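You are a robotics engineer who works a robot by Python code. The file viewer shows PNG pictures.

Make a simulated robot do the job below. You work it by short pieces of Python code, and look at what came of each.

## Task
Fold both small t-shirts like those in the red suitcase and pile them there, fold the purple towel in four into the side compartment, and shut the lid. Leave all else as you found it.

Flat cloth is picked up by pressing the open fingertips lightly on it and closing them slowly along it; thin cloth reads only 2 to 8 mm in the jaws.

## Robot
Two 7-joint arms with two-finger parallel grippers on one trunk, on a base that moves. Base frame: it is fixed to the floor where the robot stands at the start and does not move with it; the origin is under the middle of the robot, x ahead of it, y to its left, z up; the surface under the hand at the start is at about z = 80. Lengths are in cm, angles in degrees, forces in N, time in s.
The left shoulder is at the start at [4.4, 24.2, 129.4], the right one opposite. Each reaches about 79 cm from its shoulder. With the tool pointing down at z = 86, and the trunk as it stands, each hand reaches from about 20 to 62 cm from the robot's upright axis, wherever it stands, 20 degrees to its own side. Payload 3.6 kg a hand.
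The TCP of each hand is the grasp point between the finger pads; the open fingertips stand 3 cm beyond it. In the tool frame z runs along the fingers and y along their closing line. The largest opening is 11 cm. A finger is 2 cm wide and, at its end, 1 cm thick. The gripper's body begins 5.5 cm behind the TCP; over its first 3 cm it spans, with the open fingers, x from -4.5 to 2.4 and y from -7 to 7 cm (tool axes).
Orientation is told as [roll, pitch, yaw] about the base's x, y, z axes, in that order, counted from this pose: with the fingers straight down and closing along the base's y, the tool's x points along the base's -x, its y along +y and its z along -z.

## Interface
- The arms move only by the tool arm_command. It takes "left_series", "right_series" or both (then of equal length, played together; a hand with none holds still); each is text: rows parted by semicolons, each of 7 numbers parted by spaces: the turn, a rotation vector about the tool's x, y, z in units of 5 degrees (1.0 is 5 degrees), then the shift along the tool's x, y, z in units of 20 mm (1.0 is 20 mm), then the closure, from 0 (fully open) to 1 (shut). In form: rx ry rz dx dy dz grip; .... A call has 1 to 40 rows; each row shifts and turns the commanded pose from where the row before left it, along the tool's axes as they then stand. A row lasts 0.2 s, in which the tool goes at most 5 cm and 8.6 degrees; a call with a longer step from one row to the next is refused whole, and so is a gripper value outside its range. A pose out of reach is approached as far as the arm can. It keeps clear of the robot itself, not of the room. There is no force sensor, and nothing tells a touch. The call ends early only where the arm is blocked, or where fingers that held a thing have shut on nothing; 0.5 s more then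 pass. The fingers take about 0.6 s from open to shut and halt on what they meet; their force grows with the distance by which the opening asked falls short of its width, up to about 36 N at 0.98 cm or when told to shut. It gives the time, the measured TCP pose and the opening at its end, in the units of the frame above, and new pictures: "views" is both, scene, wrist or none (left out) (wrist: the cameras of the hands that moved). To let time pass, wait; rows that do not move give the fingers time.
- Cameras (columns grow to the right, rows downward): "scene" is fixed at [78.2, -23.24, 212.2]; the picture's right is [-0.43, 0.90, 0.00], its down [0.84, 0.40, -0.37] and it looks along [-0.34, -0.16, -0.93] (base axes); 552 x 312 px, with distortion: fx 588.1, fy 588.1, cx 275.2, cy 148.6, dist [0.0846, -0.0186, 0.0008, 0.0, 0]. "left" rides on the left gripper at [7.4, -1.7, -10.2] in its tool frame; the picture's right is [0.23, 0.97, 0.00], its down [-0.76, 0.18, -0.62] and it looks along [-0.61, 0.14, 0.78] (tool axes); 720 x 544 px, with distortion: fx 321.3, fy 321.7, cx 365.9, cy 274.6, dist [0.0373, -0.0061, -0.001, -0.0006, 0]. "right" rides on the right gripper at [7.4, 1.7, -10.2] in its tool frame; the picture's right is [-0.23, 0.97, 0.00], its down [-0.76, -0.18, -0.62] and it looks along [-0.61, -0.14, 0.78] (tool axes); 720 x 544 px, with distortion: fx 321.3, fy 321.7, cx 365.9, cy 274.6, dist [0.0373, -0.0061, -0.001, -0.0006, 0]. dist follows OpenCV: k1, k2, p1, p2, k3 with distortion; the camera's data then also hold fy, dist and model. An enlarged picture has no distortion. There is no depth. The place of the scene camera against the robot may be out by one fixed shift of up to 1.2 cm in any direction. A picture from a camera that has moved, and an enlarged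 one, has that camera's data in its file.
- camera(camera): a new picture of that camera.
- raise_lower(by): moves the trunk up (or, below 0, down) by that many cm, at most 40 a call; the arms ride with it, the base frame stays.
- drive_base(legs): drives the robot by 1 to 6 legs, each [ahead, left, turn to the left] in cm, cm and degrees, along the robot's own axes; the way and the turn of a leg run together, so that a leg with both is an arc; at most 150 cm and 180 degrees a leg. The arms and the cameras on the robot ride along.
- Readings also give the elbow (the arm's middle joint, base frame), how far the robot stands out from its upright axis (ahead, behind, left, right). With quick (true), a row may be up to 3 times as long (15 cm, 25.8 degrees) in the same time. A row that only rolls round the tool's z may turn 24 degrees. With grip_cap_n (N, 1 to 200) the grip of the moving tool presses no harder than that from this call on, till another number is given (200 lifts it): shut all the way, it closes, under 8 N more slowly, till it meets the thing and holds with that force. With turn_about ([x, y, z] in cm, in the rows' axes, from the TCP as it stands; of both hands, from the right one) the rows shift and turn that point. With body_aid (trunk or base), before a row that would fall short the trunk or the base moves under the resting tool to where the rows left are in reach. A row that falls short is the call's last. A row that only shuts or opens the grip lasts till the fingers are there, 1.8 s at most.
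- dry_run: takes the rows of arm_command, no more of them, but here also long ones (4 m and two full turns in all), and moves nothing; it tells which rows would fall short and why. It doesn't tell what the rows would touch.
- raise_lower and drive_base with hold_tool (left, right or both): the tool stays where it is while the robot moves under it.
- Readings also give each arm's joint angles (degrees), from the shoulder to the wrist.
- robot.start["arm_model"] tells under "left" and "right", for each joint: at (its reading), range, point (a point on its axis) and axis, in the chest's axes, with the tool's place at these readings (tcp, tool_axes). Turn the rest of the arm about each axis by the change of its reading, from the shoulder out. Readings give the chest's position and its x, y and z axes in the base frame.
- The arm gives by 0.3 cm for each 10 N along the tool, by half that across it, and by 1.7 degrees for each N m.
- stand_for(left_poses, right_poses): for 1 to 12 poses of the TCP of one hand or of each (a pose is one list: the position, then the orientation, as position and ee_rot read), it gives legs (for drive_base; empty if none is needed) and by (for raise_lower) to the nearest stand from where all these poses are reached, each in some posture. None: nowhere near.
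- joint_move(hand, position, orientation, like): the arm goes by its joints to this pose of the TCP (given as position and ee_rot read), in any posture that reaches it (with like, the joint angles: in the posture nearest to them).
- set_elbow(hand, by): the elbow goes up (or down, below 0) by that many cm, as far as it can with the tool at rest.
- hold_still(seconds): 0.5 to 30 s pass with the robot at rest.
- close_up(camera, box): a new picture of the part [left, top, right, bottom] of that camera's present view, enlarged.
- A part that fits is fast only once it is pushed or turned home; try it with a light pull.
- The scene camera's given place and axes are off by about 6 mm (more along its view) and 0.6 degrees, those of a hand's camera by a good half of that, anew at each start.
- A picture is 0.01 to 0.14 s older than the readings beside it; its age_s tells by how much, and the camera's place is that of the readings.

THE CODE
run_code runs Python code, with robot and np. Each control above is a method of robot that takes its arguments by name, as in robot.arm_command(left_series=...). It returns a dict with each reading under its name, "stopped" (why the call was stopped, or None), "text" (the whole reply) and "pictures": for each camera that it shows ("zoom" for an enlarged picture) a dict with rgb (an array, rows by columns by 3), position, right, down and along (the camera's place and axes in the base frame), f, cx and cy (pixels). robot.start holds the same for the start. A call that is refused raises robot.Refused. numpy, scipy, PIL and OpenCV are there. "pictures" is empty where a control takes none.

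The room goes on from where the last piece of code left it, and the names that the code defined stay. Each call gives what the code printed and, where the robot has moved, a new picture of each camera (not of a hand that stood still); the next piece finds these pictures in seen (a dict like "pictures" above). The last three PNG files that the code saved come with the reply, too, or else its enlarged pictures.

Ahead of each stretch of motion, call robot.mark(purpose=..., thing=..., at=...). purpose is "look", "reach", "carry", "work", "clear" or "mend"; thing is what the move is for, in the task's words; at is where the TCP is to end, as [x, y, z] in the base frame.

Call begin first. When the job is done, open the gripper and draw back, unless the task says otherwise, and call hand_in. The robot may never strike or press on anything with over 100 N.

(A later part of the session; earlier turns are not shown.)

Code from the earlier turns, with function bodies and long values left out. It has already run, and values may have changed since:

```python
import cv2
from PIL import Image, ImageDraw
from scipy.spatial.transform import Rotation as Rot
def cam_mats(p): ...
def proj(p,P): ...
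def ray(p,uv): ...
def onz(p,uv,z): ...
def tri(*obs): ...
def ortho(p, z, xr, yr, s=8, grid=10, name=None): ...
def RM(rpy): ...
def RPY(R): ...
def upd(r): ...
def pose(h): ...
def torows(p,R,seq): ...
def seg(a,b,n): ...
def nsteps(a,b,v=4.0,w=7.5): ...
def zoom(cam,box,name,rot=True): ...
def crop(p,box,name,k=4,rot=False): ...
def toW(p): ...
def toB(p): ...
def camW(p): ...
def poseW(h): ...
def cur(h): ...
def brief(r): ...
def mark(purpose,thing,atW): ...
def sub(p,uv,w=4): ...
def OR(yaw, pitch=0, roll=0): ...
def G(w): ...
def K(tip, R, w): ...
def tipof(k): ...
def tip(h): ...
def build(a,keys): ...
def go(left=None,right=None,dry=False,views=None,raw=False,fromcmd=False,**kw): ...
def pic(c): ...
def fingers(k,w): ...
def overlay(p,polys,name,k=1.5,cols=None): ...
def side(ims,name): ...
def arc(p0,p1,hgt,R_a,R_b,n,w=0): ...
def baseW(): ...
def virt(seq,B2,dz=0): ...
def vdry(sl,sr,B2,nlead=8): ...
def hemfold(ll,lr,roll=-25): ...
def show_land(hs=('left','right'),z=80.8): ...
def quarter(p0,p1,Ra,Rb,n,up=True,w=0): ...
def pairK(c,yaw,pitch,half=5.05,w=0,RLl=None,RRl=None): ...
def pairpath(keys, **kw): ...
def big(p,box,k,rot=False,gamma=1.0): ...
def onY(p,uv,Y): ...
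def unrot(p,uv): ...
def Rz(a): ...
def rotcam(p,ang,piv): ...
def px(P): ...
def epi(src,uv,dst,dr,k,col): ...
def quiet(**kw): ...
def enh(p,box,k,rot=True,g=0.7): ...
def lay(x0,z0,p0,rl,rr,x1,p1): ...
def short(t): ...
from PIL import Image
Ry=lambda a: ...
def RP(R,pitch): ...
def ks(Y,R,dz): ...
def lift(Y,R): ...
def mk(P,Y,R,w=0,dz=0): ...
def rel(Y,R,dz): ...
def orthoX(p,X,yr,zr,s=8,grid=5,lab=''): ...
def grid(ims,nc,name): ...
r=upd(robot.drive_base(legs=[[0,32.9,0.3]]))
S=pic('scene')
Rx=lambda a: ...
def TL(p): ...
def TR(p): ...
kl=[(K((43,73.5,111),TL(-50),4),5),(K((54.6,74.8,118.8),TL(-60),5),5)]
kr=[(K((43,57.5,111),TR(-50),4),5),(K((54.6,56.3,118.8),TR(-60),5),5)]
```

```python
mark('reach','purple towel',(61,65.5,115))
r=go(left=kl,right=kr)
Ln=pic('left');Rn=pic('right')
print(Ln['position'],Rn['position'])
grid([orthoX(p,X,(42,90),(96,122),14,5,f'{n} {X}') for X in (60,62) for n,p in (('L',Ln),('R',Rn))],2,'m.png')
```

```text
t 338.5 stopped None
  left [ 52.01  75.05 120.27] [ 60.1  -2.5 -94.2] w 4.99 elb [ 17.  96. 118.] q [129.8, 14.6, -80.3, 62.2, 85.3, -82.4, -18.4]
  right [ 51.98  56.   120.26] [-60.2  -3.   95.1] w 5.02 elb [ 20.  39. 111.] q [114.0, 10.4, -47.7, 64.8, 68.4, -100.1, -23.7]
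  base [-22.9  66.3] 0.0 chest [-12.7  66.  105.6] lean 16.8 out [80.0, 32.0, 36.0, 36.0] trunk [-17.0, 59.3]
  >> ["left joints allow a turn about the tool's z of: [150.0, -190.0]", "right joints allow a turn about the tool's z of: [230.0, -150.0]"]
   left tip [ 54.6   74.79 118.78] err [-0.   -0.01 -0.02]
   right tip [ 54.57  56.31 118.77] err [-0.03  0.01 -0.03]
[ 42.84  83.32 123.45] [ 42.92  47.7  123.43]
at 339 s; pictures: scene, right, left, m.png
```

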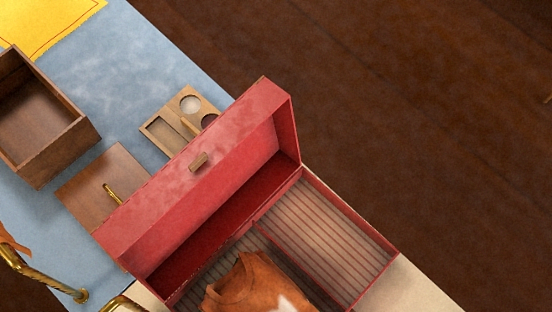

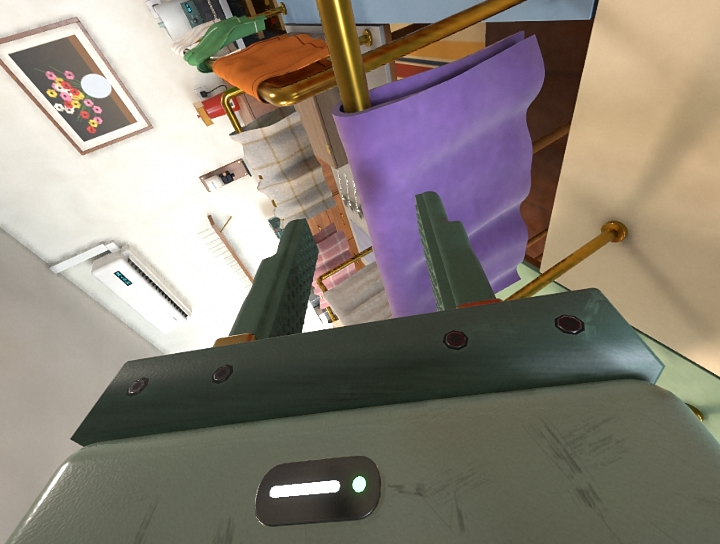

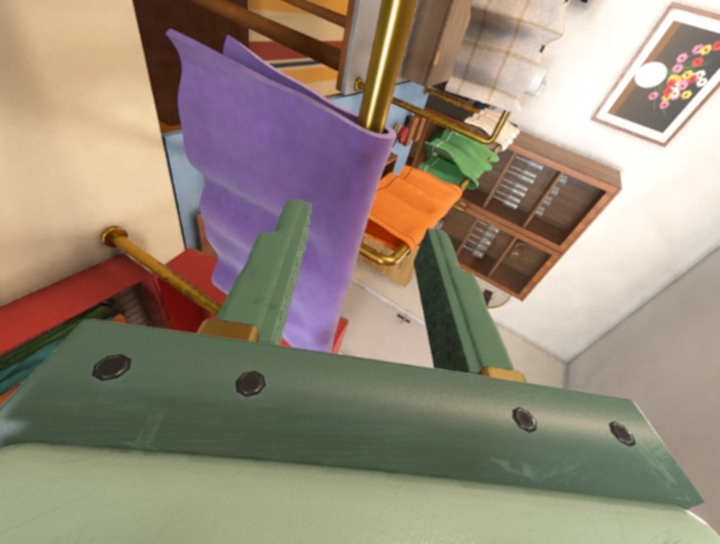

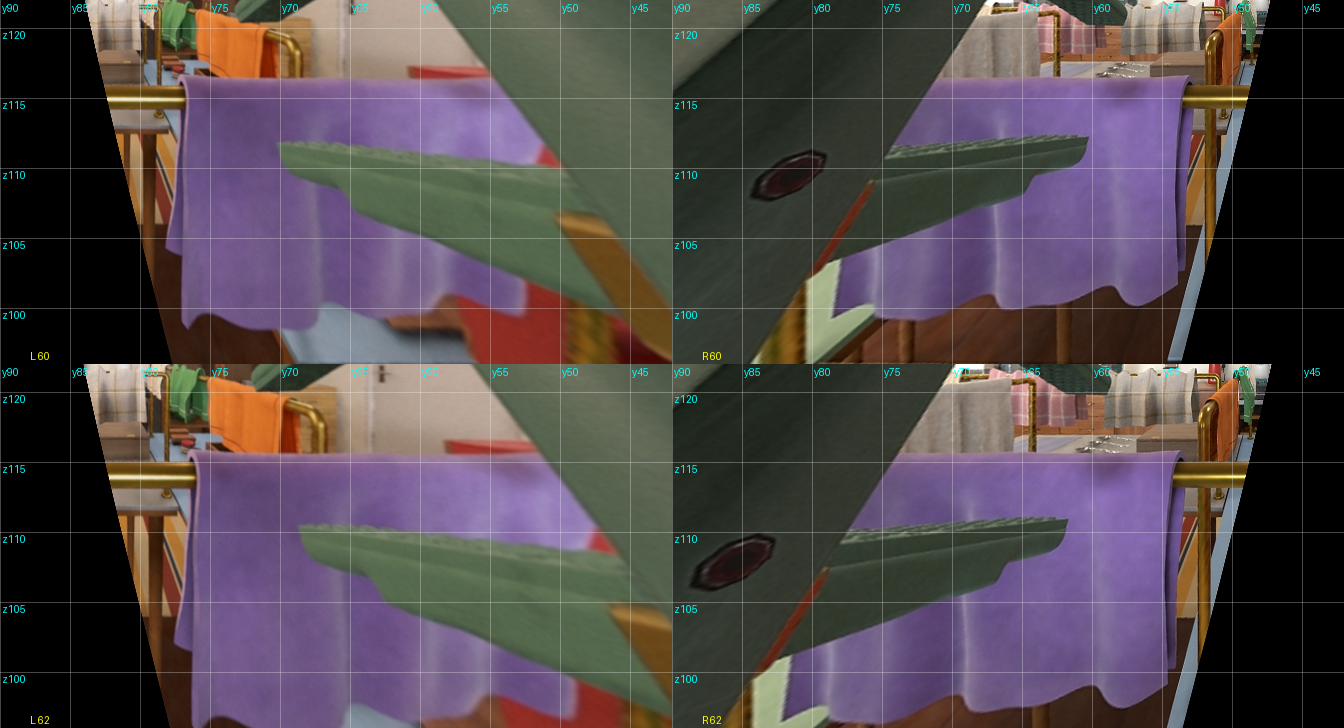

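```python
print('front L',tri((Ln,(167,30)),(Rn,(521,281))))
print('front R',tri((Ln,(212,277)),(Rn,(536,35))))
print('ripple',tri((Ln,(204,178)),(Rn,(519,205))))
print('posts',onz(Ln,(113,237),80.4).round(1),onz(Rn,(614,231),80.4).round(1))
def onX(p,uv,X):
    c,v=ray(p,uv); t=(X-c[0])/v[:,0]; r=c+v*t[:,None]; return r[0] if len(r)==1 else r
for y in (76.5,77,77.5): print('back L',onY(Ln,(227,35),y).round(1))
for y in (53.4,53.8,54.2): print('back R',onY(Rn,(523,31),y).round(1))
for p,uvs in((Ln,[(228,292),(135,248)]),(Rn,[(505,300),(590,248)])):
    for uv in uvs: print('post',onY(p,uv,47.5 if p is Ln else 83.7).round(1))
ZL=camW(zoom('left',[150,0,450,230],'zl.png',rot=False));ZR=camW(zoom('right',[290,0,590,230],'zr.png',rot=False))
```

```text
front L (array([ 58.94,  77.28, 100.48]), [0.11, 0.11])
front R (array([ 60.17,  54.26, 100.44]), [0.55, 0.55])
ripple (array([ 59.8 ,  67.12, 101.06]), [0.19, 0.19])
posts [59.8 48.1 80.4] [60.3 82.9 80.4]
back L [65.5 76.5 98.2]
back L [ 63.8  77.  100. ]
back L [ 62.2  77.5 101.9]
back R [ 59.8  53.4 103. ]
back R [ 61.   53.8 101.5]
back R [ 62.2  54.2 100.1]
post [63.2 47.5 98.2]
post [60.6 47.5 83.4]
post [61.6 83.7 99.6]
post [60.6 83.7 84.5]
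at 339 s; pictures: zl.png, zr.png
```

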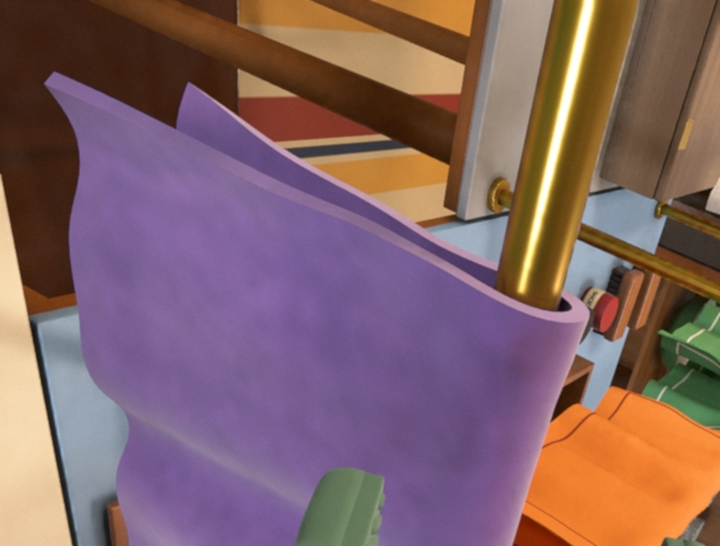

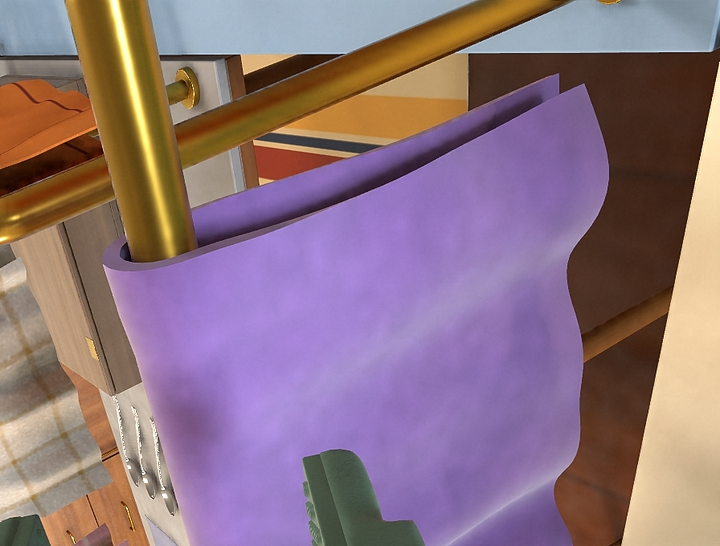

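```python
B=np.array([60.7,114.7]);dd=np.array([np.sin(np.radians(60)),-.5]);cc=np.array([.5,np.sin(np.radians(60))])
def KB(h,d,c,w,p=-60):
    q=B+d*dd+c*cc; Y=74.7 if h=='l' else 56.3
    return K((q[0],Y,q[1]),TL(p) if h=='l' else TR(p),w)
kl=[(KB('l',-2.5,.35,3.6),3),(KB('l',0.5,.35,3.6),3)];kr=[(KB('r',-2.5,.35,3.6),3),(KB('r',0.5,.35,3.6),3)]
r=go(left=kl,right=kr)
ZL=camW(zoom('left',[250,100,490,340],'zl.png',rot=False));ZR=camW(zoom('right',[240,90,480,330],'zr.png',rot=False))
```

```text
t 340.3 stopped None
  left [ 58.72  74.92 116.28] [ 59.9  -2.4 -94.2] w 3.6 elb [ 19.  89. 115.] q [124.7, 3.4, -78.8, 36.6, 80.6, -69.0, -36.1]
  right [ 58.73  55.99 116.2 ] [-59.9  -2.9  95.1] w 3.63 elb [ 20.  42. 112.] q [115.1, 3.4, -49.7, 41.5, 60.4, -79.6, -39.8]
  base [-22.9  66.3] 0.0 chest [-12.7  66.1 105.6] lean 16.8 out [86.0, 32.0, 30.0, 32.0] trunk [-17.0, 59.3]
  >> ["left joints allow a turn about the tool's z of: [130.0, -210.0]", "right joints allow a turn about the tool's z of: [240.0, -130.0]"]
   left tip [ 61.3   74.66 114.78] err [-0.01 -0.04  0.02]
   right tip [ 61.3   56.29 114.7 ] err [-0.   -0.01 -0.06]
at 341 s; pictures: scene, right, left, zl.png, zr.png
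```

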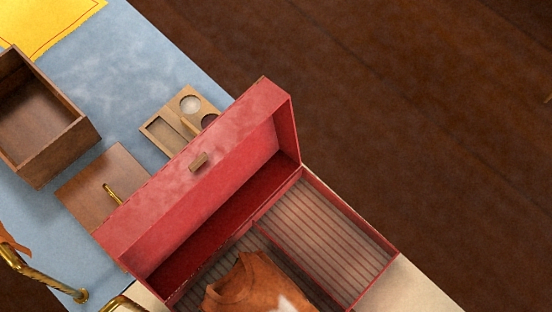

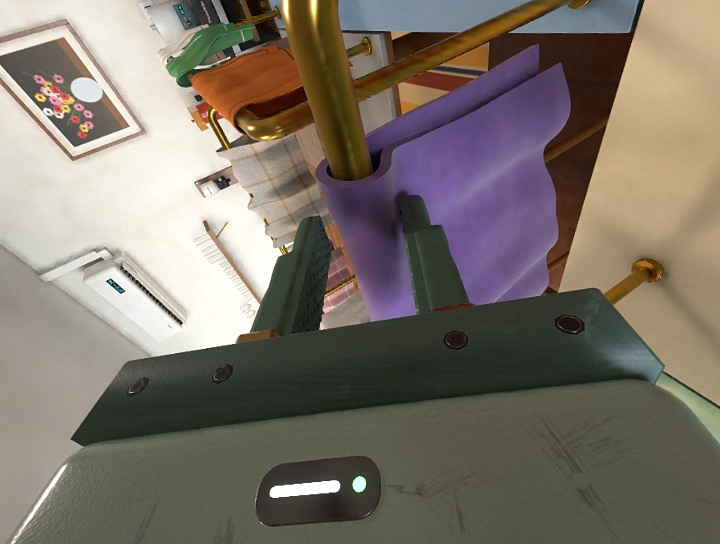

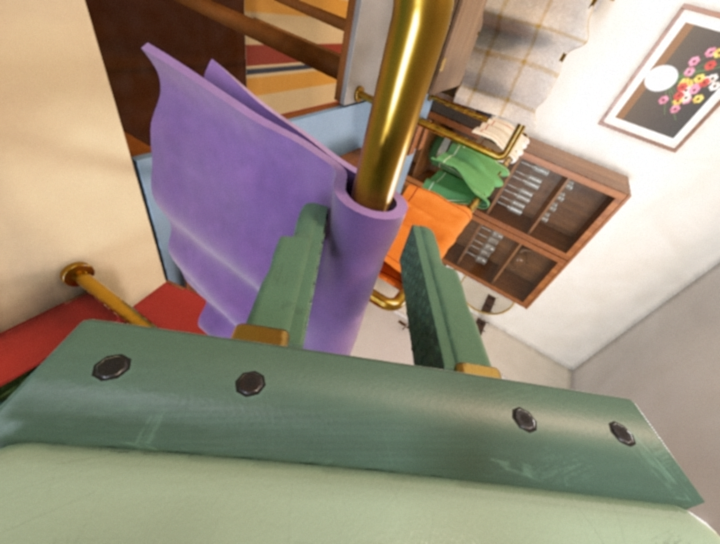

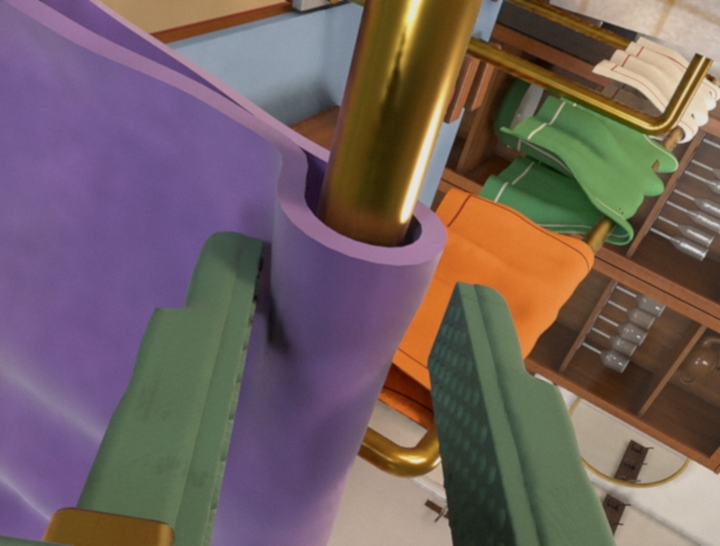

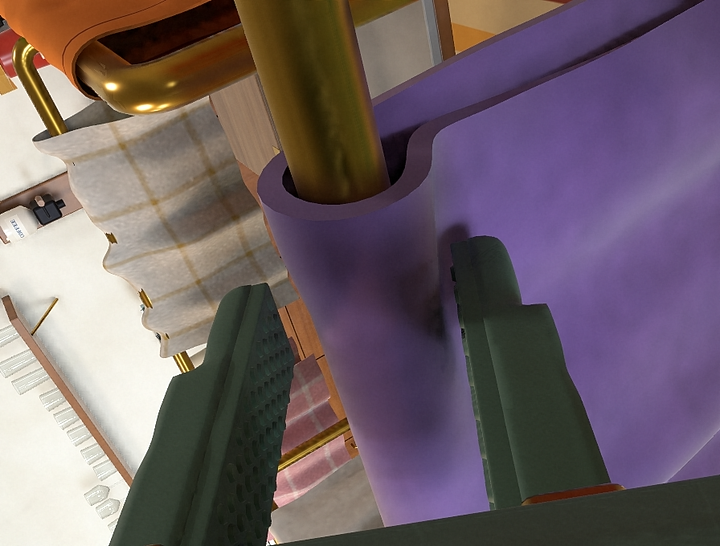

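```python
Ln2=pic('left');Rn2=pic('right')
for n,p,uv,ys in(('L',ZL,(367,215),(76.8,77.1,77.4)),('R',ZR,(337,165),(53.5,53.8,54.1))):
    for y in ys:
        q=onY(p,uv,y); e=q[[0,2]]-B; print(n,q.round(2),'d',round(e@dd,2),'c',round(e@cc,2))
print('loop top L',tri((ZL,(410,262)),(Ln,(388,140))),'R',tri((ZR,(292,215)),(Rn,(340,116))))
print('frontL',onY(Ln2,(143,46),77.3).round(1),'backL',onY(Ln2,(210,60),77.4).round(1),'frontR',onY(Rn2,(560,62),54).round(1),'backR',onY(Rn2,(538,45),53.8).round(1))
```

```text
L [ 60.36  76.8  115.  ] d -0.45 c 0.09
L [ 59.85  77.1  115.21] d -0.99 c 0.02
L [ 59.34  77.4  115.42] d -1.54 c -0.05
R [ 61.62  53.5  114.47] d 0.91 c 0.26
R [ 62.23  53.8  114.22] d 1.57 c 0.35
R [ 62.85  54.1  113.96] d 2.23 c 0.44
loop top L (array([ 60.02,  76.64, 116.24]), [0.11, 0.11]) R (array([ 61.26,  53.78, 115.71]), [0.0, 0.0])
frontL [61.8 77.3 99.6] backL [ 63.8  77.4 102.1] frontR [ 62.   54.  101.5] backR [64.7 53.8 99.8]
at 343 s; pictures: none, as the robot has not moved
```

```python
mark('reach','purple towel',(61,65.5,114.6))
kl=[(KB('l',0.5,.1,2.2),3),(KB('l',0.5,.1,0),2),(KB('l',0.5,.1,0),2)];kr=[(KB('r',0.6,.2,2.2),3),(KB('r',0.6,.2,0),2),(KB('r',0.6,.2,0),2)]
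r=go(left=kl,right=kr,grip_cap_n=8)
ZL=camW(zoom('left',[250,100,490,340],'zl.png',rot=False));ZR=camW(zoom('right',[240,90,480,330],'zr.png',rot=False))
```

```text
t 344.7 stopped None
  left [ 58.57  74.99 115.96] [ 60.2  -2.5 -94.6] w 2.14 elb [ 19.  90. 115.] q [124.2, 5.0, -79.0, 39.6, 80.0, -68.9, -34.8]
  right [ 58.7   56.04 115.86] [-59.8  -3.1  95.5] w 2.16 elb [ 20.  42. 111.] q [114.6, 3.7, -49.6, 42.2, 60.6, -79.6, -40.0]
  base [-22.9  66.3] 0.0 chest [-12.7  66.  105.6] lean 16.8 out [86.0, 32.0, 31.0, 32.0] trunk [-17.0, 59.3]
  >> ["left joints allow a turn about the tool's z of: [130.0, -210.0]", "right joints allow a turn about the tool's z of: [240.0, -130.0]"]
   left tip [ 61.16  74.72 114.47] err [-0.03  0.02 -0.07]
   right tip [ 61.27  56.37 114.35] err [-0.05  0.07 -0.22]
at 345 s; pictures: scene, right, left, zl.png, zr.png
```

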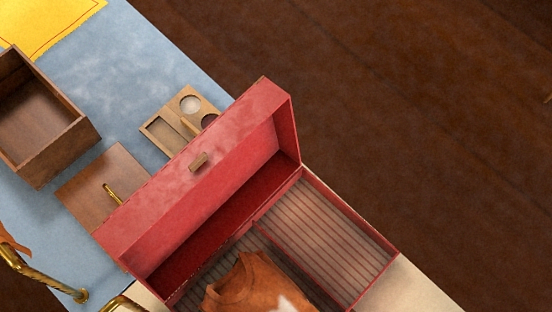

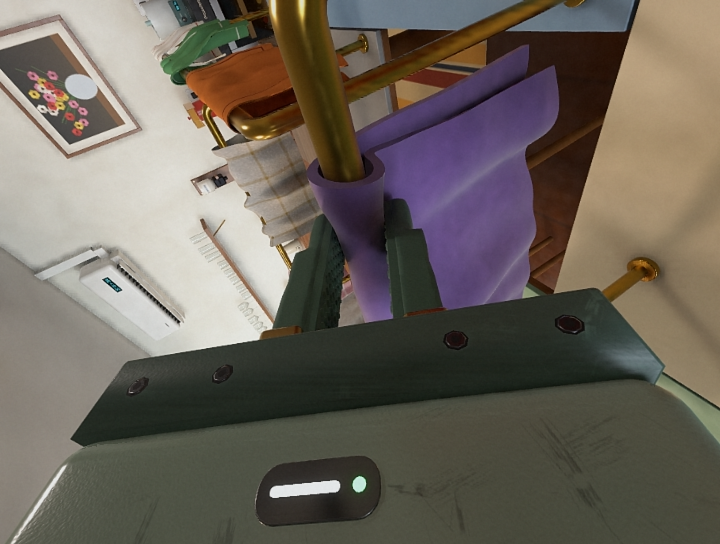

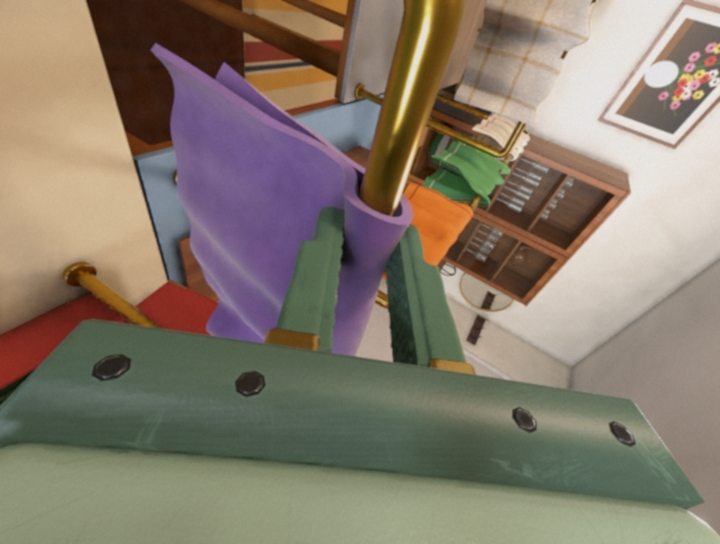

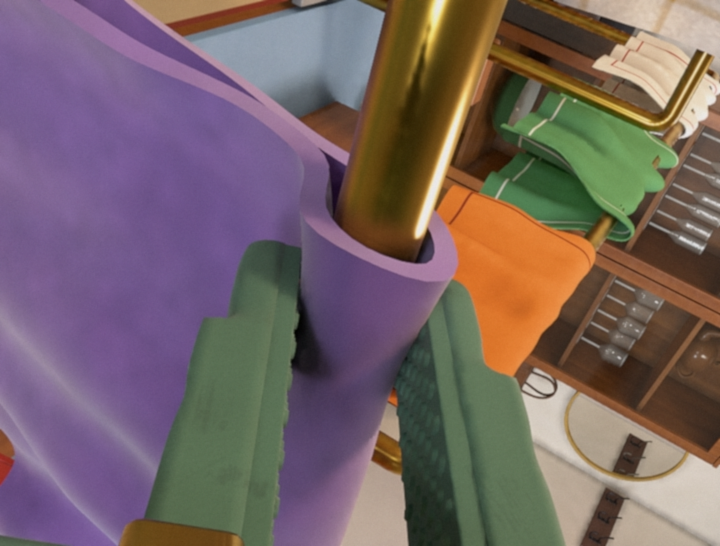

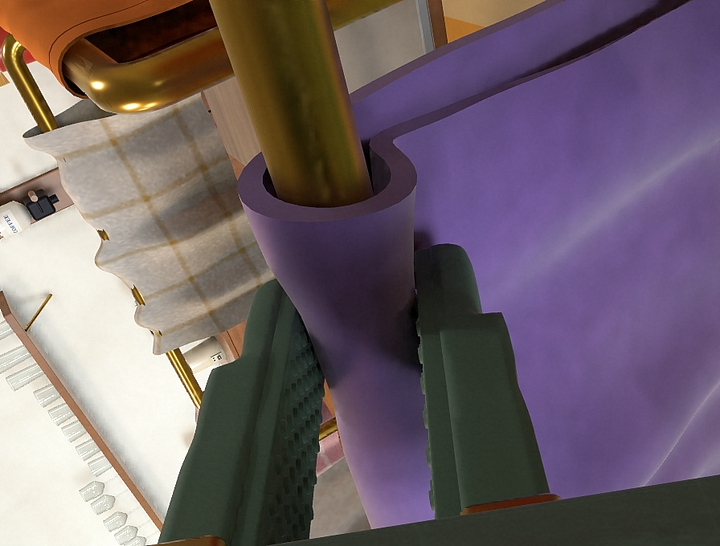

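```python
mark('work','purple towel',(58.6,65.5,115.9))
kl=[(KB('l',-0.2,.0,0),3),(KB('l',-2.4,.0,0),15)];kr=[(KB('r',-0.2,0,0),3),(KB('r',-2.4,0,0),15)]
r=go(left=kl,right=kr,fromcmd=True)
ZL=camW(zoom('left',[230,80,510,360],'zl.png',rot=False));ZR=camW(zoom('right',[220,70,500,350],'zr.png',rot=False))
```

```text
t 348.9 stopped None
  left [ 55.99  75.06 117.39] [ 60.3  -2.5 -94.5] w 0.59 elb [ 18.  93. 116.] q [126.1, 10.3, -81.1, 51.4, 81.7, -73.9, -26.5]
  right [ 55.98  56.07 117.36] [-60.   -3.1  95.5] w 0.66 elb [ 20.  40. 110.] q [112.7, 7.3, -48.4, 54.1, 62.7, -88.5, -32.6]
  base [-22.9  66.3] 0.0 chest [-12.7  66.  105.7] lean 16.7 out [82.0, 32.0, 34.0, 34.0] trunk [-17.0, 59.3]
  >> ["left joints allow a turn about the tool's z of: [140.0, -200.0]", "right joints allow a turn about the tool's z of: [230.0, -140.0]"]
   left tip [ 58.58  74.79 115.91] err [-0.04  0.09  0.01]
   right tip [ 58.56  56.4  115.86] err [-0.06  0.1  -0.04]
at 349 s; pictures: scene, right, left, zl.png, zr.png
```

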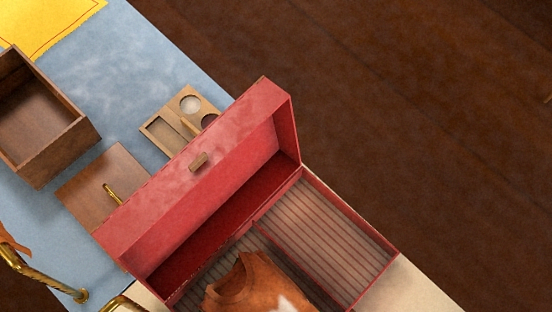

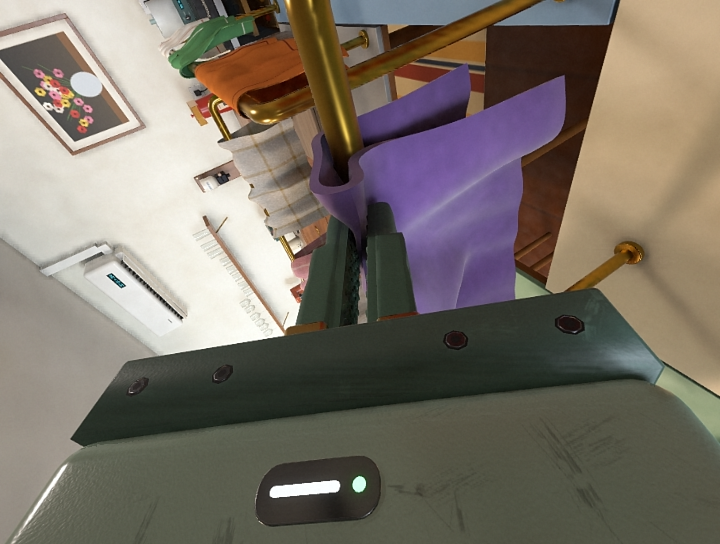

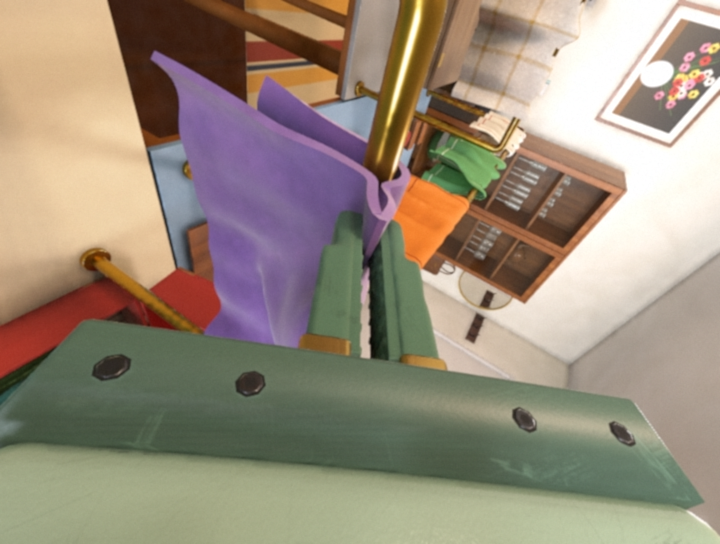

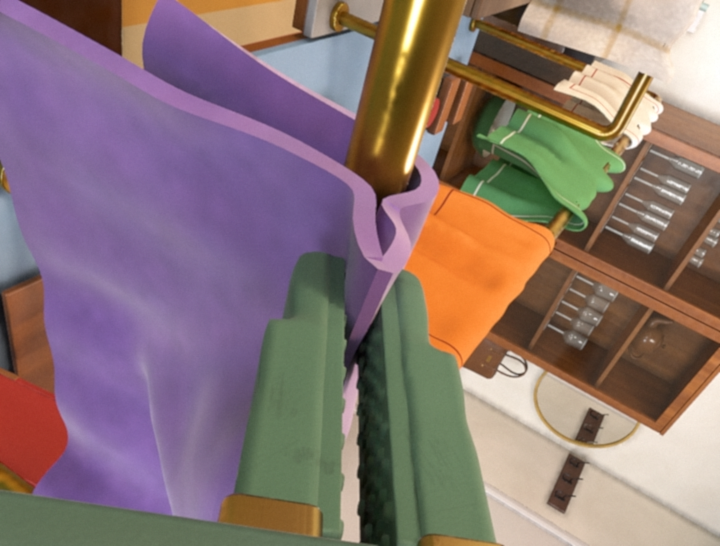

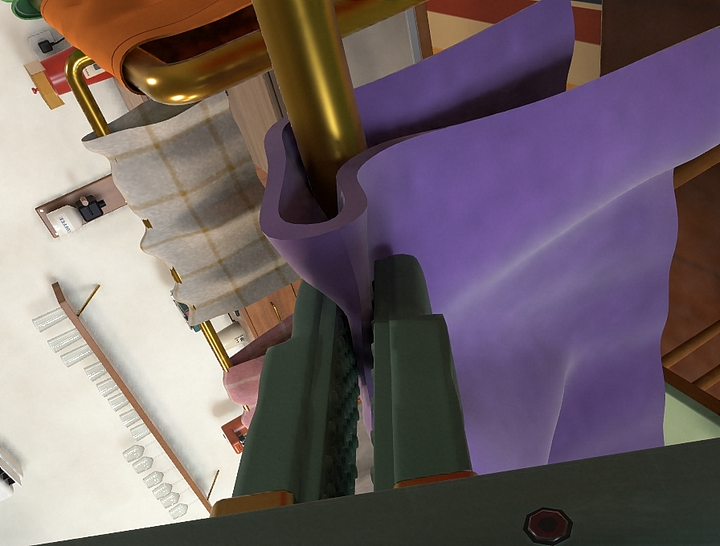

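```python
def TP(P,w=0):
    return ([(K((x,74.7,z),TL(p),w),n) for x,z,p,n in P],[(K((x,56.3,z+.1),TR(p),w),n) for x,z,p,n in P])
def rawkeys(keys,a):
    s=[];prev=a
    for k,n in keys: s+=seg(prev,k,n);prev=k
    return s
for c in (28,33):
    xn=c-7.7+2
    L,R_=TP([(50,124,-60,2),(c+8,100,-45,3),(xn,82,-45,3),(xn-2,88,-30,2)])
    def pr(y,z,roll): return K((c+5,y,z),OR(-179,4,roll),0),K((c-5,y,z),OR(0,-11,roll),0)
    F=[pr(76,88,0),pr(76,80,0),pr(72,89,5),pr(65,92,12),pr(58,88,20),pr(55,82,28),pr(52,88,20)]
    L+=[(f[0],6 if i==0 else 2) for i,f in enumerate(F)];R_+=[(f[1],6 if i==0 else 2) for i,f in enumerate(F)]
    print(c,quiet(left=rawkeys(L,cur('left')),right=rawkeys(R_,cur('right')),raw=True))
```

```text
28 left hand would fall short: row 8, 9, 24, 25, 26, 27, 28 (row 8: joint 4 at its end (1 is at the shoulder); short by 1.9 cm and 0.0 degrees; no clear posture reaches the last pose from here; it does with the base 7.1 cm ahead and -7.1 to the left; it does with the tool turned by [-13.0, 27.0, -6.0] degrees about the base axes; with body_aid the robot looks for a place from which the rows are in reach)
right hand would fall short: row 8, 9, 10 (row 8: joint 4 at its end (1 is at the shoulder); short by 4.6 cm and 0.0 degrees; another posture of the arm reaches the last pose; with body_aid the robot looks for a place from which the rows are in reach)
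33 left hand would fall short: row 23, 24, 25, 26, 27, 28 (row 23: joint 2 at its end (1 is at the shoulder); short by 2.2 cm and 2.0 degrees; no clear posture reaches the last pose from here; it does with the base 14.1 cm ahead and -14.1 to the left; with body_aid the robot looks for a place from which the rows are in reach)
at 350 s; pictures: scene
```

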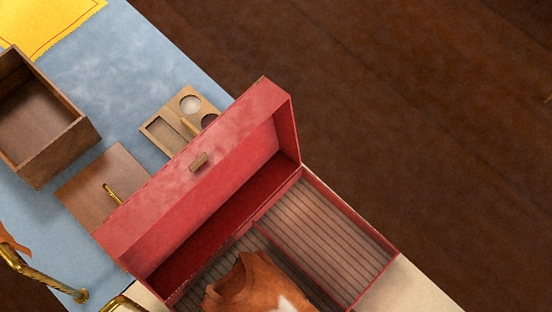

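```python
import re
def summ(t):
    t=t.replace('\n',' | ')
    return ' | '.join(re.findall(r'(left|right) hand would fall short: (row [\d, ]+)\(row \d+: ([^;]*); short by ([\d.]+)',t) and [' '.join(m) for m in re.findall(r'(left|right) hand would fall short: (row [\d, ]+)\(row \d+: ([^;]*); short by ([\d.]+)',t)] or [t[:60]])
def trial(cx,cy,yaw,sgn,lean=22):
    # towel centre (cx,cy); yaw turns the towel; sgn=+1 folds toward +Y
    Rw_=Rot.from_euler('z',yaw,degrees=True).as_matrix();c=np.array([cx,cy,0])
    def two(x,z,p): return K(c+Rw_@[x,9.2,z],Rw_@TL(p),0),K(c+Rw_@[x,-9.2,z],Rw_@TR(p),0)
    def pr(y,z,roll): return K(c+Rw_@[5,y*sgn,z],Rw_@OR(-179,4,-sgn*roll),0),K(c+Rw_@[-5,y*sgn,z],Rw_@OR(0,-11,-sgn*roll),0)
    F=[((K((50,74.7,124),TL(-60),0),K((50,56.3,124),TR(-60),0)),1),(two(8,97,-40),3),(two(-5.7,82,-45),3),(two(-8,88,-30),1),(pr(-10,88,0),6),(pr(-10,80,0),1),(pr(-7,87,4),1),(pr(0,90,10),1),(pr(7,87,17),1),(pr(10.5,82,lean),1),(pr(13,88,lean-5),1)]
    return summ(quiet(left=rawkeys([(f[0],n) for f,n in F],cur('left')),right=rawkeys([(f[1],n) for f,n in F],cur('right')),raw=True))
for a in [(34,72,0,-1),(34,77,0,-1),(34,66,0,1),(34,70,0,1),(34,66,20,1),(34,66,35,1),(34,70,20,-1),(34,70,35,-1)]:
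    print(a,trial(*a))
```

```text
(34, 72, 0, -1) left row 19, 20  joint 2 at its end (1 is at the shoulder) 6.4
(34, 77, 0, -1) left row 19, 20  joint 2 at its end (1 is at the shoulder) 0.7 | right row 14, 15  joint 2 at its end (1 is at the shoulder) 2.3
(34, 66, 0, 1) left row 14, 15, 16  joint 2 at its end (1 is at the shoulder) 1.4 | right row 20  joint 2 at its end (1 is at the shoulder) 3.3
(34, 70, 0, 1) right row 19, 20  joint 2 at its end (1 is at the shoulder) 4.5
(34, 66, 20, 1) left row 14, 15, 16  joint 2 at its end (1 is at the shoulder) 1.9
(34, 66, 35, 1) left row 14, 15, 16  joint 2 at its end (1 is at the shoulder) 1.9
(34, 70, 20, -1) left row 18, 19, 20  the arm is stretched 3.8
(34, 70, 35, -1) left row 18, 19, 20  the arm is stretched 4.0
at 350 s; pictures: scene
```

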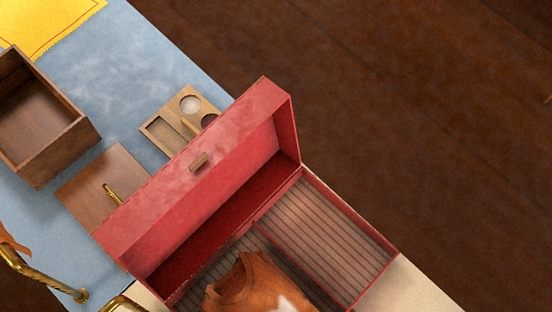

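```python
for a in [(34,68,0,1,18),(34,68.5,0,1,15),(34,69,12,1,20),(34,69,20,1,22),(31,69,15,1,22),(36,68,0,1,18),(34,75,0,-1,15),(34,74.5,0,-1,18),(32,74,12,-1,20),(31,72,20,-1,22),(32,73,15,-1,20)]:
    print(a,trial(*a))
```

```text
(34, 68, 0, 1, 18) left row 14, 15  joint 2 at its end (1 is at the shoulder) 0.5 | right row 19, 20  joint 2 at its end (1 is at the shoulder) 0.5
(34, 68.5, 0, 1, 15) left row 14, 15  joint 2 at its end (1 is at the shoulder) 0.3 | right row 20  joint 2 at its end (1 is at the shoulder) 3.3
(34, 69, 12, 1, 20) left row 14, 15  joint 2 at its end (1 is at the shoulder) 0.7
(34, 69, 20, 1, 22) left row 14, 15  joint 2 at its end (1 is at the shoulder) 0.9
(31, 69, 15, 1, 22) every row is in reach
(36, 68, 0, 1, 18) left row 14, 15, 16  joint 2 at its end (1 is at the shoulder) 1.7 | right row 16, 19, 20  the arm would meet the other arm 4.1
(34, 75, 0, -1, 15) left row 20  joint 2 at its end (1 is at the shoulder) 3.3 | right row 15  joint 2 at its end (1 is at the shoulder) 5.0
(34, 74.5, 0, -1, 18) left row 19, 20  joint 2 at its end (1 is at the shoulder) 2.1
(32, 74, 12, -1, 20) left row 7, 8, 19, 20  joint 4 at its end (1 is at the shoulder) 2.0
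(31, 72, 20, -1, 22) left row 19, 20  joint 2 at its end (1 is at the shoulder) 5.7
(32, 73, 15, -1, 20) left row 8, 19, 20  joint 4 at its end (1 is at the shoulder) 6.3
at 350 s; pictures: scene
```

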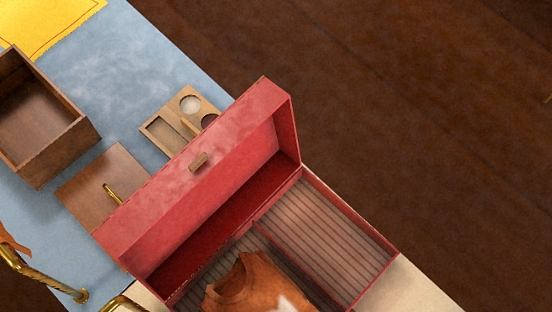

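```python
for a in [(30,69.5,18,1,25),(31,70,20,1,25),(30,68,18,1,25),(30,71.5,18,1,25),(28.5,69.5,18,1,25),(32,70,18,1,25)]:
    print(a,trial(*a))
```

```text
(30, 69.5, 18, 1, 25) every row is in reach
(31, 70, 20, 1, 25) every row is in reach
(30, 68, 18, 1, 25) every row is in reach
(30, 71.5, 18, 1, 25) left row 8  joint 4 at its end (1 is at the shoulder) 6.8 | right row 19, 20  joint 2 at its end (1 is at the shoulder) 1.5
(28.5, 69.5, 18, 1, 25) left row 8  joint 4 at its end (1 is at the shoulder) 6.3 | right row 20  joint 2 at its end (1 is at the shoulder) 0.6
(32, 70, 18, 1, 25) right row 20  joint 2 at its end (1 is at the shoulder) 4.0
at 350 s; pictures: scene
```

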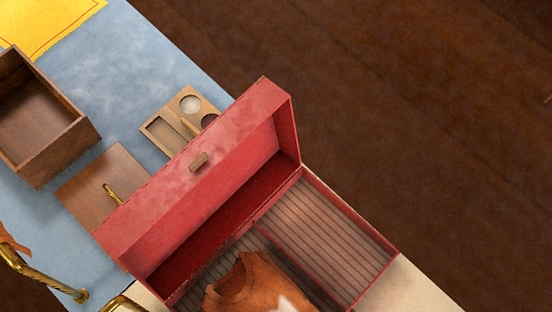

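```python
TC=np.array([31,68.8,0.]);TYAW=19
def Rzz(a): return Rot.from_euler('z',a,degrees=True).as_matrix()
def two(x,z,p,w=0,yaw=TYAW,c=TC):
    Rw_=Rzz(yaw); return K(c+Rw_@[x,9.2,z-.1],Rw_@TL(p),w),K(c+Rw_@[x,-9.2,z+.1],Rw_@TR(p),w)
def split(F): return dict(left=[(f[0],n) for f,n in F],right=[(f[1],n) for f,n in F])
c0=np.array([0,65.5,0.])
F=[(two(58.3,116.3,-60,0,0,c0),2),(two(54,122,-60,0,0,c0),4),(two(48,125,-60,0,0,c0),4),(two(45.5,121,-58,0,2,c0),2),(two(13,108,-52,0,11),5),(two(12,96.5,-45),5)]
F2=[(two(9,92.5,-45),2),(two(-3.0,83,-45),8),(two(-5.7,81.6,-45),3)]
F3=[(two(-5.7,81.7,-45,2.2),2),(two(-9,82.3,-40,2.4),3),(two(-9,88,-18,3),3)]
print(summ(quiet(**split(F+F2))))
print(summ(quiet(raw=True,left=rawkeys([(f[0],max(1,n//2)) for f,n in F+F2+F3],cur('left')),right=rawkeys([(f[1],max(1,n//2)) for f,n in F+F2+F3],cur('right')))))
```

```text
every row is in reach
every row is in reach
at 350 s; pictures: scene
```

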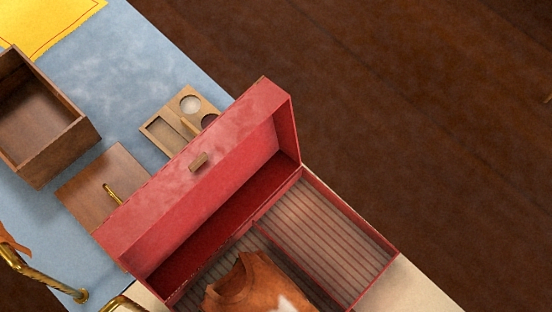

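```python
mark('carry','purple towel',(42.3,72.7,96.5))
r=go(**split(F),grip_cap_n=200)
```

```text
t 355.4 stopped None
  left [37.23 80.93 98.52] [ 45.2  -3.5 -74.7] w 0.48 elb [ 15. 106. 114.] q [125.8, 34.3, -99.7, 114.0, 92.0, -103.7, 40.5]
  right [43.62 63.09 98.69] [-45.3  -4.1 113. ] w 0.66 elb [19. 36. 97.] q [87.6, 15.8, -50.4, 93.5, 76.2, -103.3, -20.7]
  base [-22.9  66.3] 0.0 chest [-12.8  66.1 105.8] lean 16.7 out [70.0, 32.0, 46.0, 38.0] trunk [-17.0, 59.3]
  >> ["left joints allow a turn about the tool's z of: [210.0, -130.0]", "right joints allow a turn about the tool's z of: [220.0, -150.0]"]
   left tip [39.32 81.37 96.41] err [-0.03 -0.03  0.01]
   right tip [45.52 64.06 96.59] err [ 0.18  0.06 -0.01]
at 355 s; pictures: scene, right, left
```

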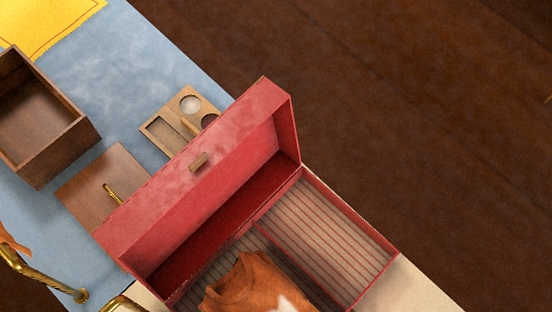

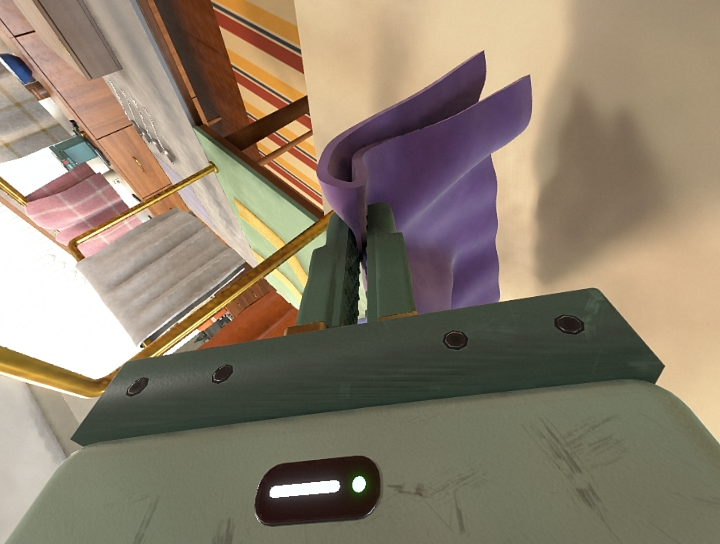

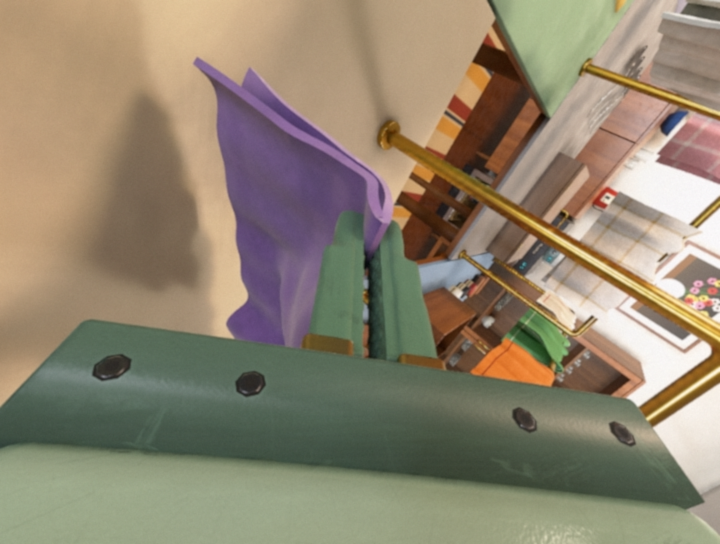

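```python
Ln=pic('left');Rn=pic('right')
def loc(p): return (Rzz(-TYAW)@(np.array(p)-TC)).round(1)
q,e=tri((Ln,(228,323)),(Rn,(530,75)));print(loc(q),e)
def onLY(p,uv,y):
    c,v=ray(p,uv);v=v[0];n=Rzz(TYAW)[:,1];t=(y-(c-TC)@n)/(v@n);return loc(c+v*t)
for uv in [(195,60),(250,68)]: print('L',onLY(Ln,uv,11.3),onLY(Ln,uv,11.8))
for uv in [(530,75),(484,50)]: print('R',onLY(Rn,uv,-11.3),onLY(Rn,uv,-11.8))
```

```text
[ 10.5 -11.1  84. ] [0.22, 0.22]
L [11.1 11.3 81.7] [10.4 11.8 83.4]
L [14.  11.3 82.6] [13.1 11.8 84.3]
R [ 10.5 -11.3  84.7] [  9.8 -11.8  86.2]
R [ 15.8 -11.3  80. ] [ 14.7 -11.8  81.9]
at 357 s; pictures: none, as the robot has not moved
```

```python
F2=[(two(10.3,93.3,-45),2),(two(5,90.6,-45),4),(two(-3.0,83.2,-45),6),(two(-5.7,81.5,-45),3)]
mark('carry','purple towel',(25.6,66.9,81.5))
r=go(**split(F2))
```

```text
t 360.1 stopped None
  left [20.63 75.17 83.59] [ 45.   -3.8 -74.3] w 0.48 elb [ 19.  95. 111.] q [119.3, 12.9, -119.6, 138.2, 90.1, -121.3, 98.7]
  right [26.78 57.29 83.75] [-45.4  -4.4 113.4] w 0.66 elb [ 8. 25. 87.] q [58.8, 38.1, -57.7, 135.4, 57.9, -100.5, -4.8]
  base [-22.9  66.3] 0.1 chest [-12.7  66.1 105.8] lean 16.7 out [53.0, 32.0, 36.0, 49.0] trunk [-17.0, 59.3]
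  >> ["left joints allow a turn about the tool's z of: [270.0, -70.0]", "right joints allow a turn about the tool's z of: [190.0, -230.0]"]
   left tip [22.71 75.61 81.47] err [ 0.1  -0.03  0.07]
   right tip [28.68 58.29 81.65] err [0.07 0.04 0.05]
at 360 s; pictures: scene, right, left
```

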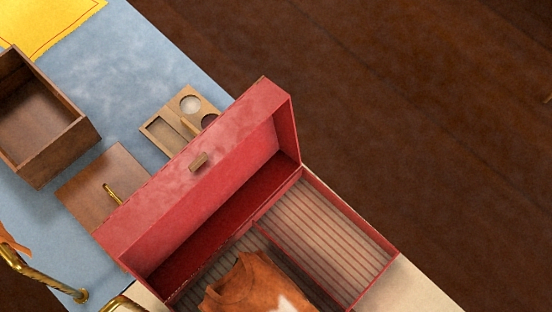

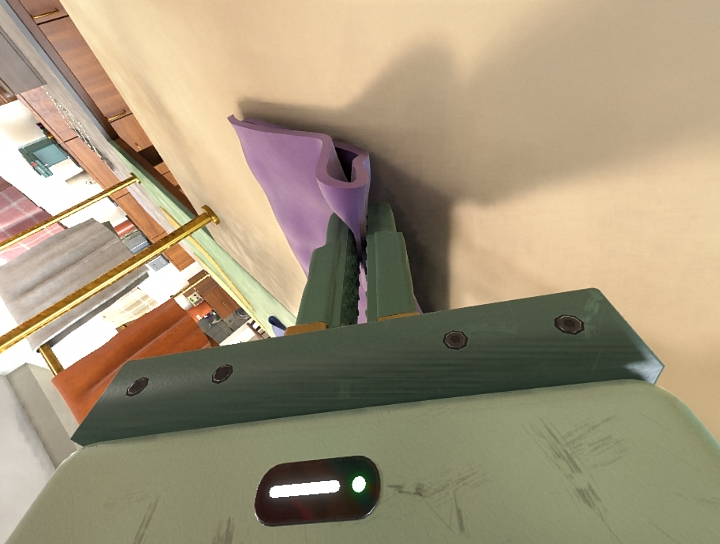

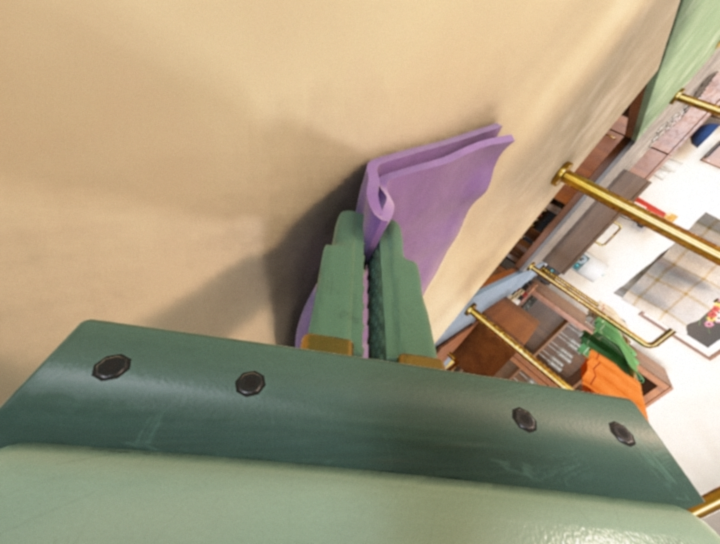

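```python
def pr(y,z,roll,w=0,x=0,half=5.05,yaw=None,c=None):
    Rw_=Rzz(TYAW if yaw is None else yaw);c=TC if c is None else c
    return K(c+Rw_@[x+half,y,z-.15],Rw_@OR(-179,4,-roll),w),K(c+Rw_@[x-half,y,z+.15],Rw_@OR(0,-11,-roll),w)
Rw_=Rzz(TYAW)
mid=(K(TC+Rw_@[1.5,3,92],Rw_@OR(-135,-2,-3),3),K(TC+Rw_@[-7.5,-11,91],Rw_@OR(45,-13,3),3))
F3=[(two(-5.9,82.0,-45,2.2),2),(two(-9,82.3,-41,2.4),3),(two(-9,88,-20,3),3),(mid,6),(pr(-10.3,88.5,0,4),6)]
print(summ(quiet(**split(F3))))
```

```text
every row is in reach
at 360 s; pictures: scene
```

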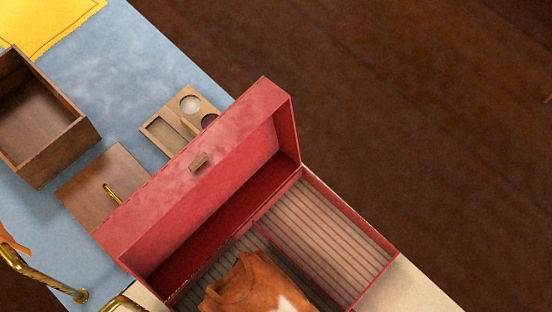

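```python
mark('clear','purple towel',(22.5,65.9,88))
r=go(**split(F3[:3]))
La=pic('left');Ra=pic('right')
mark('reach','purple towel',(34.4,59,88.5))
r=go(**split(F3[3:]))
Ln=pic('left');Rn=pic('right')
def orthoL(p,z,xr,yr,s=16,g=2,lab=''):
    xs=np.arange(xr[1],xr[0],-1/s); ys=np.arange(yr[1],yr[0],-1/s)
    X,Y=np.meshgrid(xs,ys,indexing='ij')
    P=np.c_[X.ravel(),Y.ravel(),np.full(X.size,z)]@Rzz(TYAW).T+TC
    uv=proj(p,P).astype(np.float32)
    im=Image.fromarray(cv2.remap(p['rgb'],uv[:,0].reshape(X.shape),uv[:,1].reshape(X.shape),cv2.INTER_CUBIC));dr=ImageDraw.Draw(im,'RGBA')
    for x in np.arange(np.ceil(xr[0]/g)*g,xr[1]+.01,g):
        r_=(xr[1]-x)*s;dr.line([(0,r_),(im.width,r_)],fill=(255,255,255,60));dr.text((2,r_+1),f'x{x:.0f}',fill=(0,0,255,255))
    for y in np.arange(np.ceil(yr[0]/g)*g,yr[1]+.01,g):
        c=(yr[1]-y)*s;dr.line([(c,0),(c,im.height)],fill=(255,255,255,60));dr.text((c+2,2),f'{y:.0f}',fill=(0,0,255,255))
    dr.text((30,im.height-14),lab,fill=(255,0,0,255));return im
grid([orthoL(p,80.7,(-13,13),(-17,17),18,2,n) for n,p in(('La',La),('Ra',Ra),('Ln',Ln),('Rn',Rn))],2,'m.png')
```

```text
t 362.1 stopped None
  left [18.4  74.44 90.74] [ 19.9  -4.7 -72.8] w 3.02 elb [ 17. 102. 113.] q [122.5, 27.2, -96.4, 135.6, 115.5, -107.1, 70.3]
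  right [24.62 56.49 90.87] [-19.9  -5.6 111. ] w 2.94 elb [15. 26. 97.] q [86.2, 34.7, -60.0, 127.3, 114.6, -125.4, 17.0]
  base [-22.9  66.3] 0.0 chest [-12.7  66.  105.7] lean 16.7 out [52.0, 32.0, 42.0, 47.0] trunk [-17.0, 59.3]
  >> ["left joints allow a turn about the tool's z of: [270.0, -110.0]", "right joints allow a turn about the tool's z of: [160.0, -210.0]"]
   left tip [19.45 74.52 87.93] err [-0.05 -0.05  0.03]
   right tip [25.48 57.12 88.06] err [-0.01 -0.06 -0.04]
t 365.1 stopped None
  left [39.31 60.74 91.28] [  -0.2   -3.9 -160. ] w 4.03 elb [ 18.  79. 106.] q [106.4, -15.8, -68.9, 31.3, 120.8, -128.1, -68.6]
  right [28.99 57.21 91.56] [  0.  -11.2  18.9] w 3.95 elb [ 18.  29. 106.] q [106.8, 30.8, -80.5, 110.3, 121.4, -114.5, 97.9]
  base [-22.9  66.3] 0.0 chest [-12.7  66.  105.6] lean 16.8 out [72.0, 32.0, 31.0, 44.0] trunk [-17.0, 59.3]
  >> ["left joints allow a turn about the tool's z of: [100.0, -250.0]", "right joints allow a turn about the tool's z of: [120.0, -300.0]"]
   left tip [39.12 60.68 88.29] err [-0.01 -0.03 -0.06]
   right tip [29.54 57.4  88.62] err [-0.04 -0.02 -0.03]
at 365 s; pictures: scene, right, left, m.png
```

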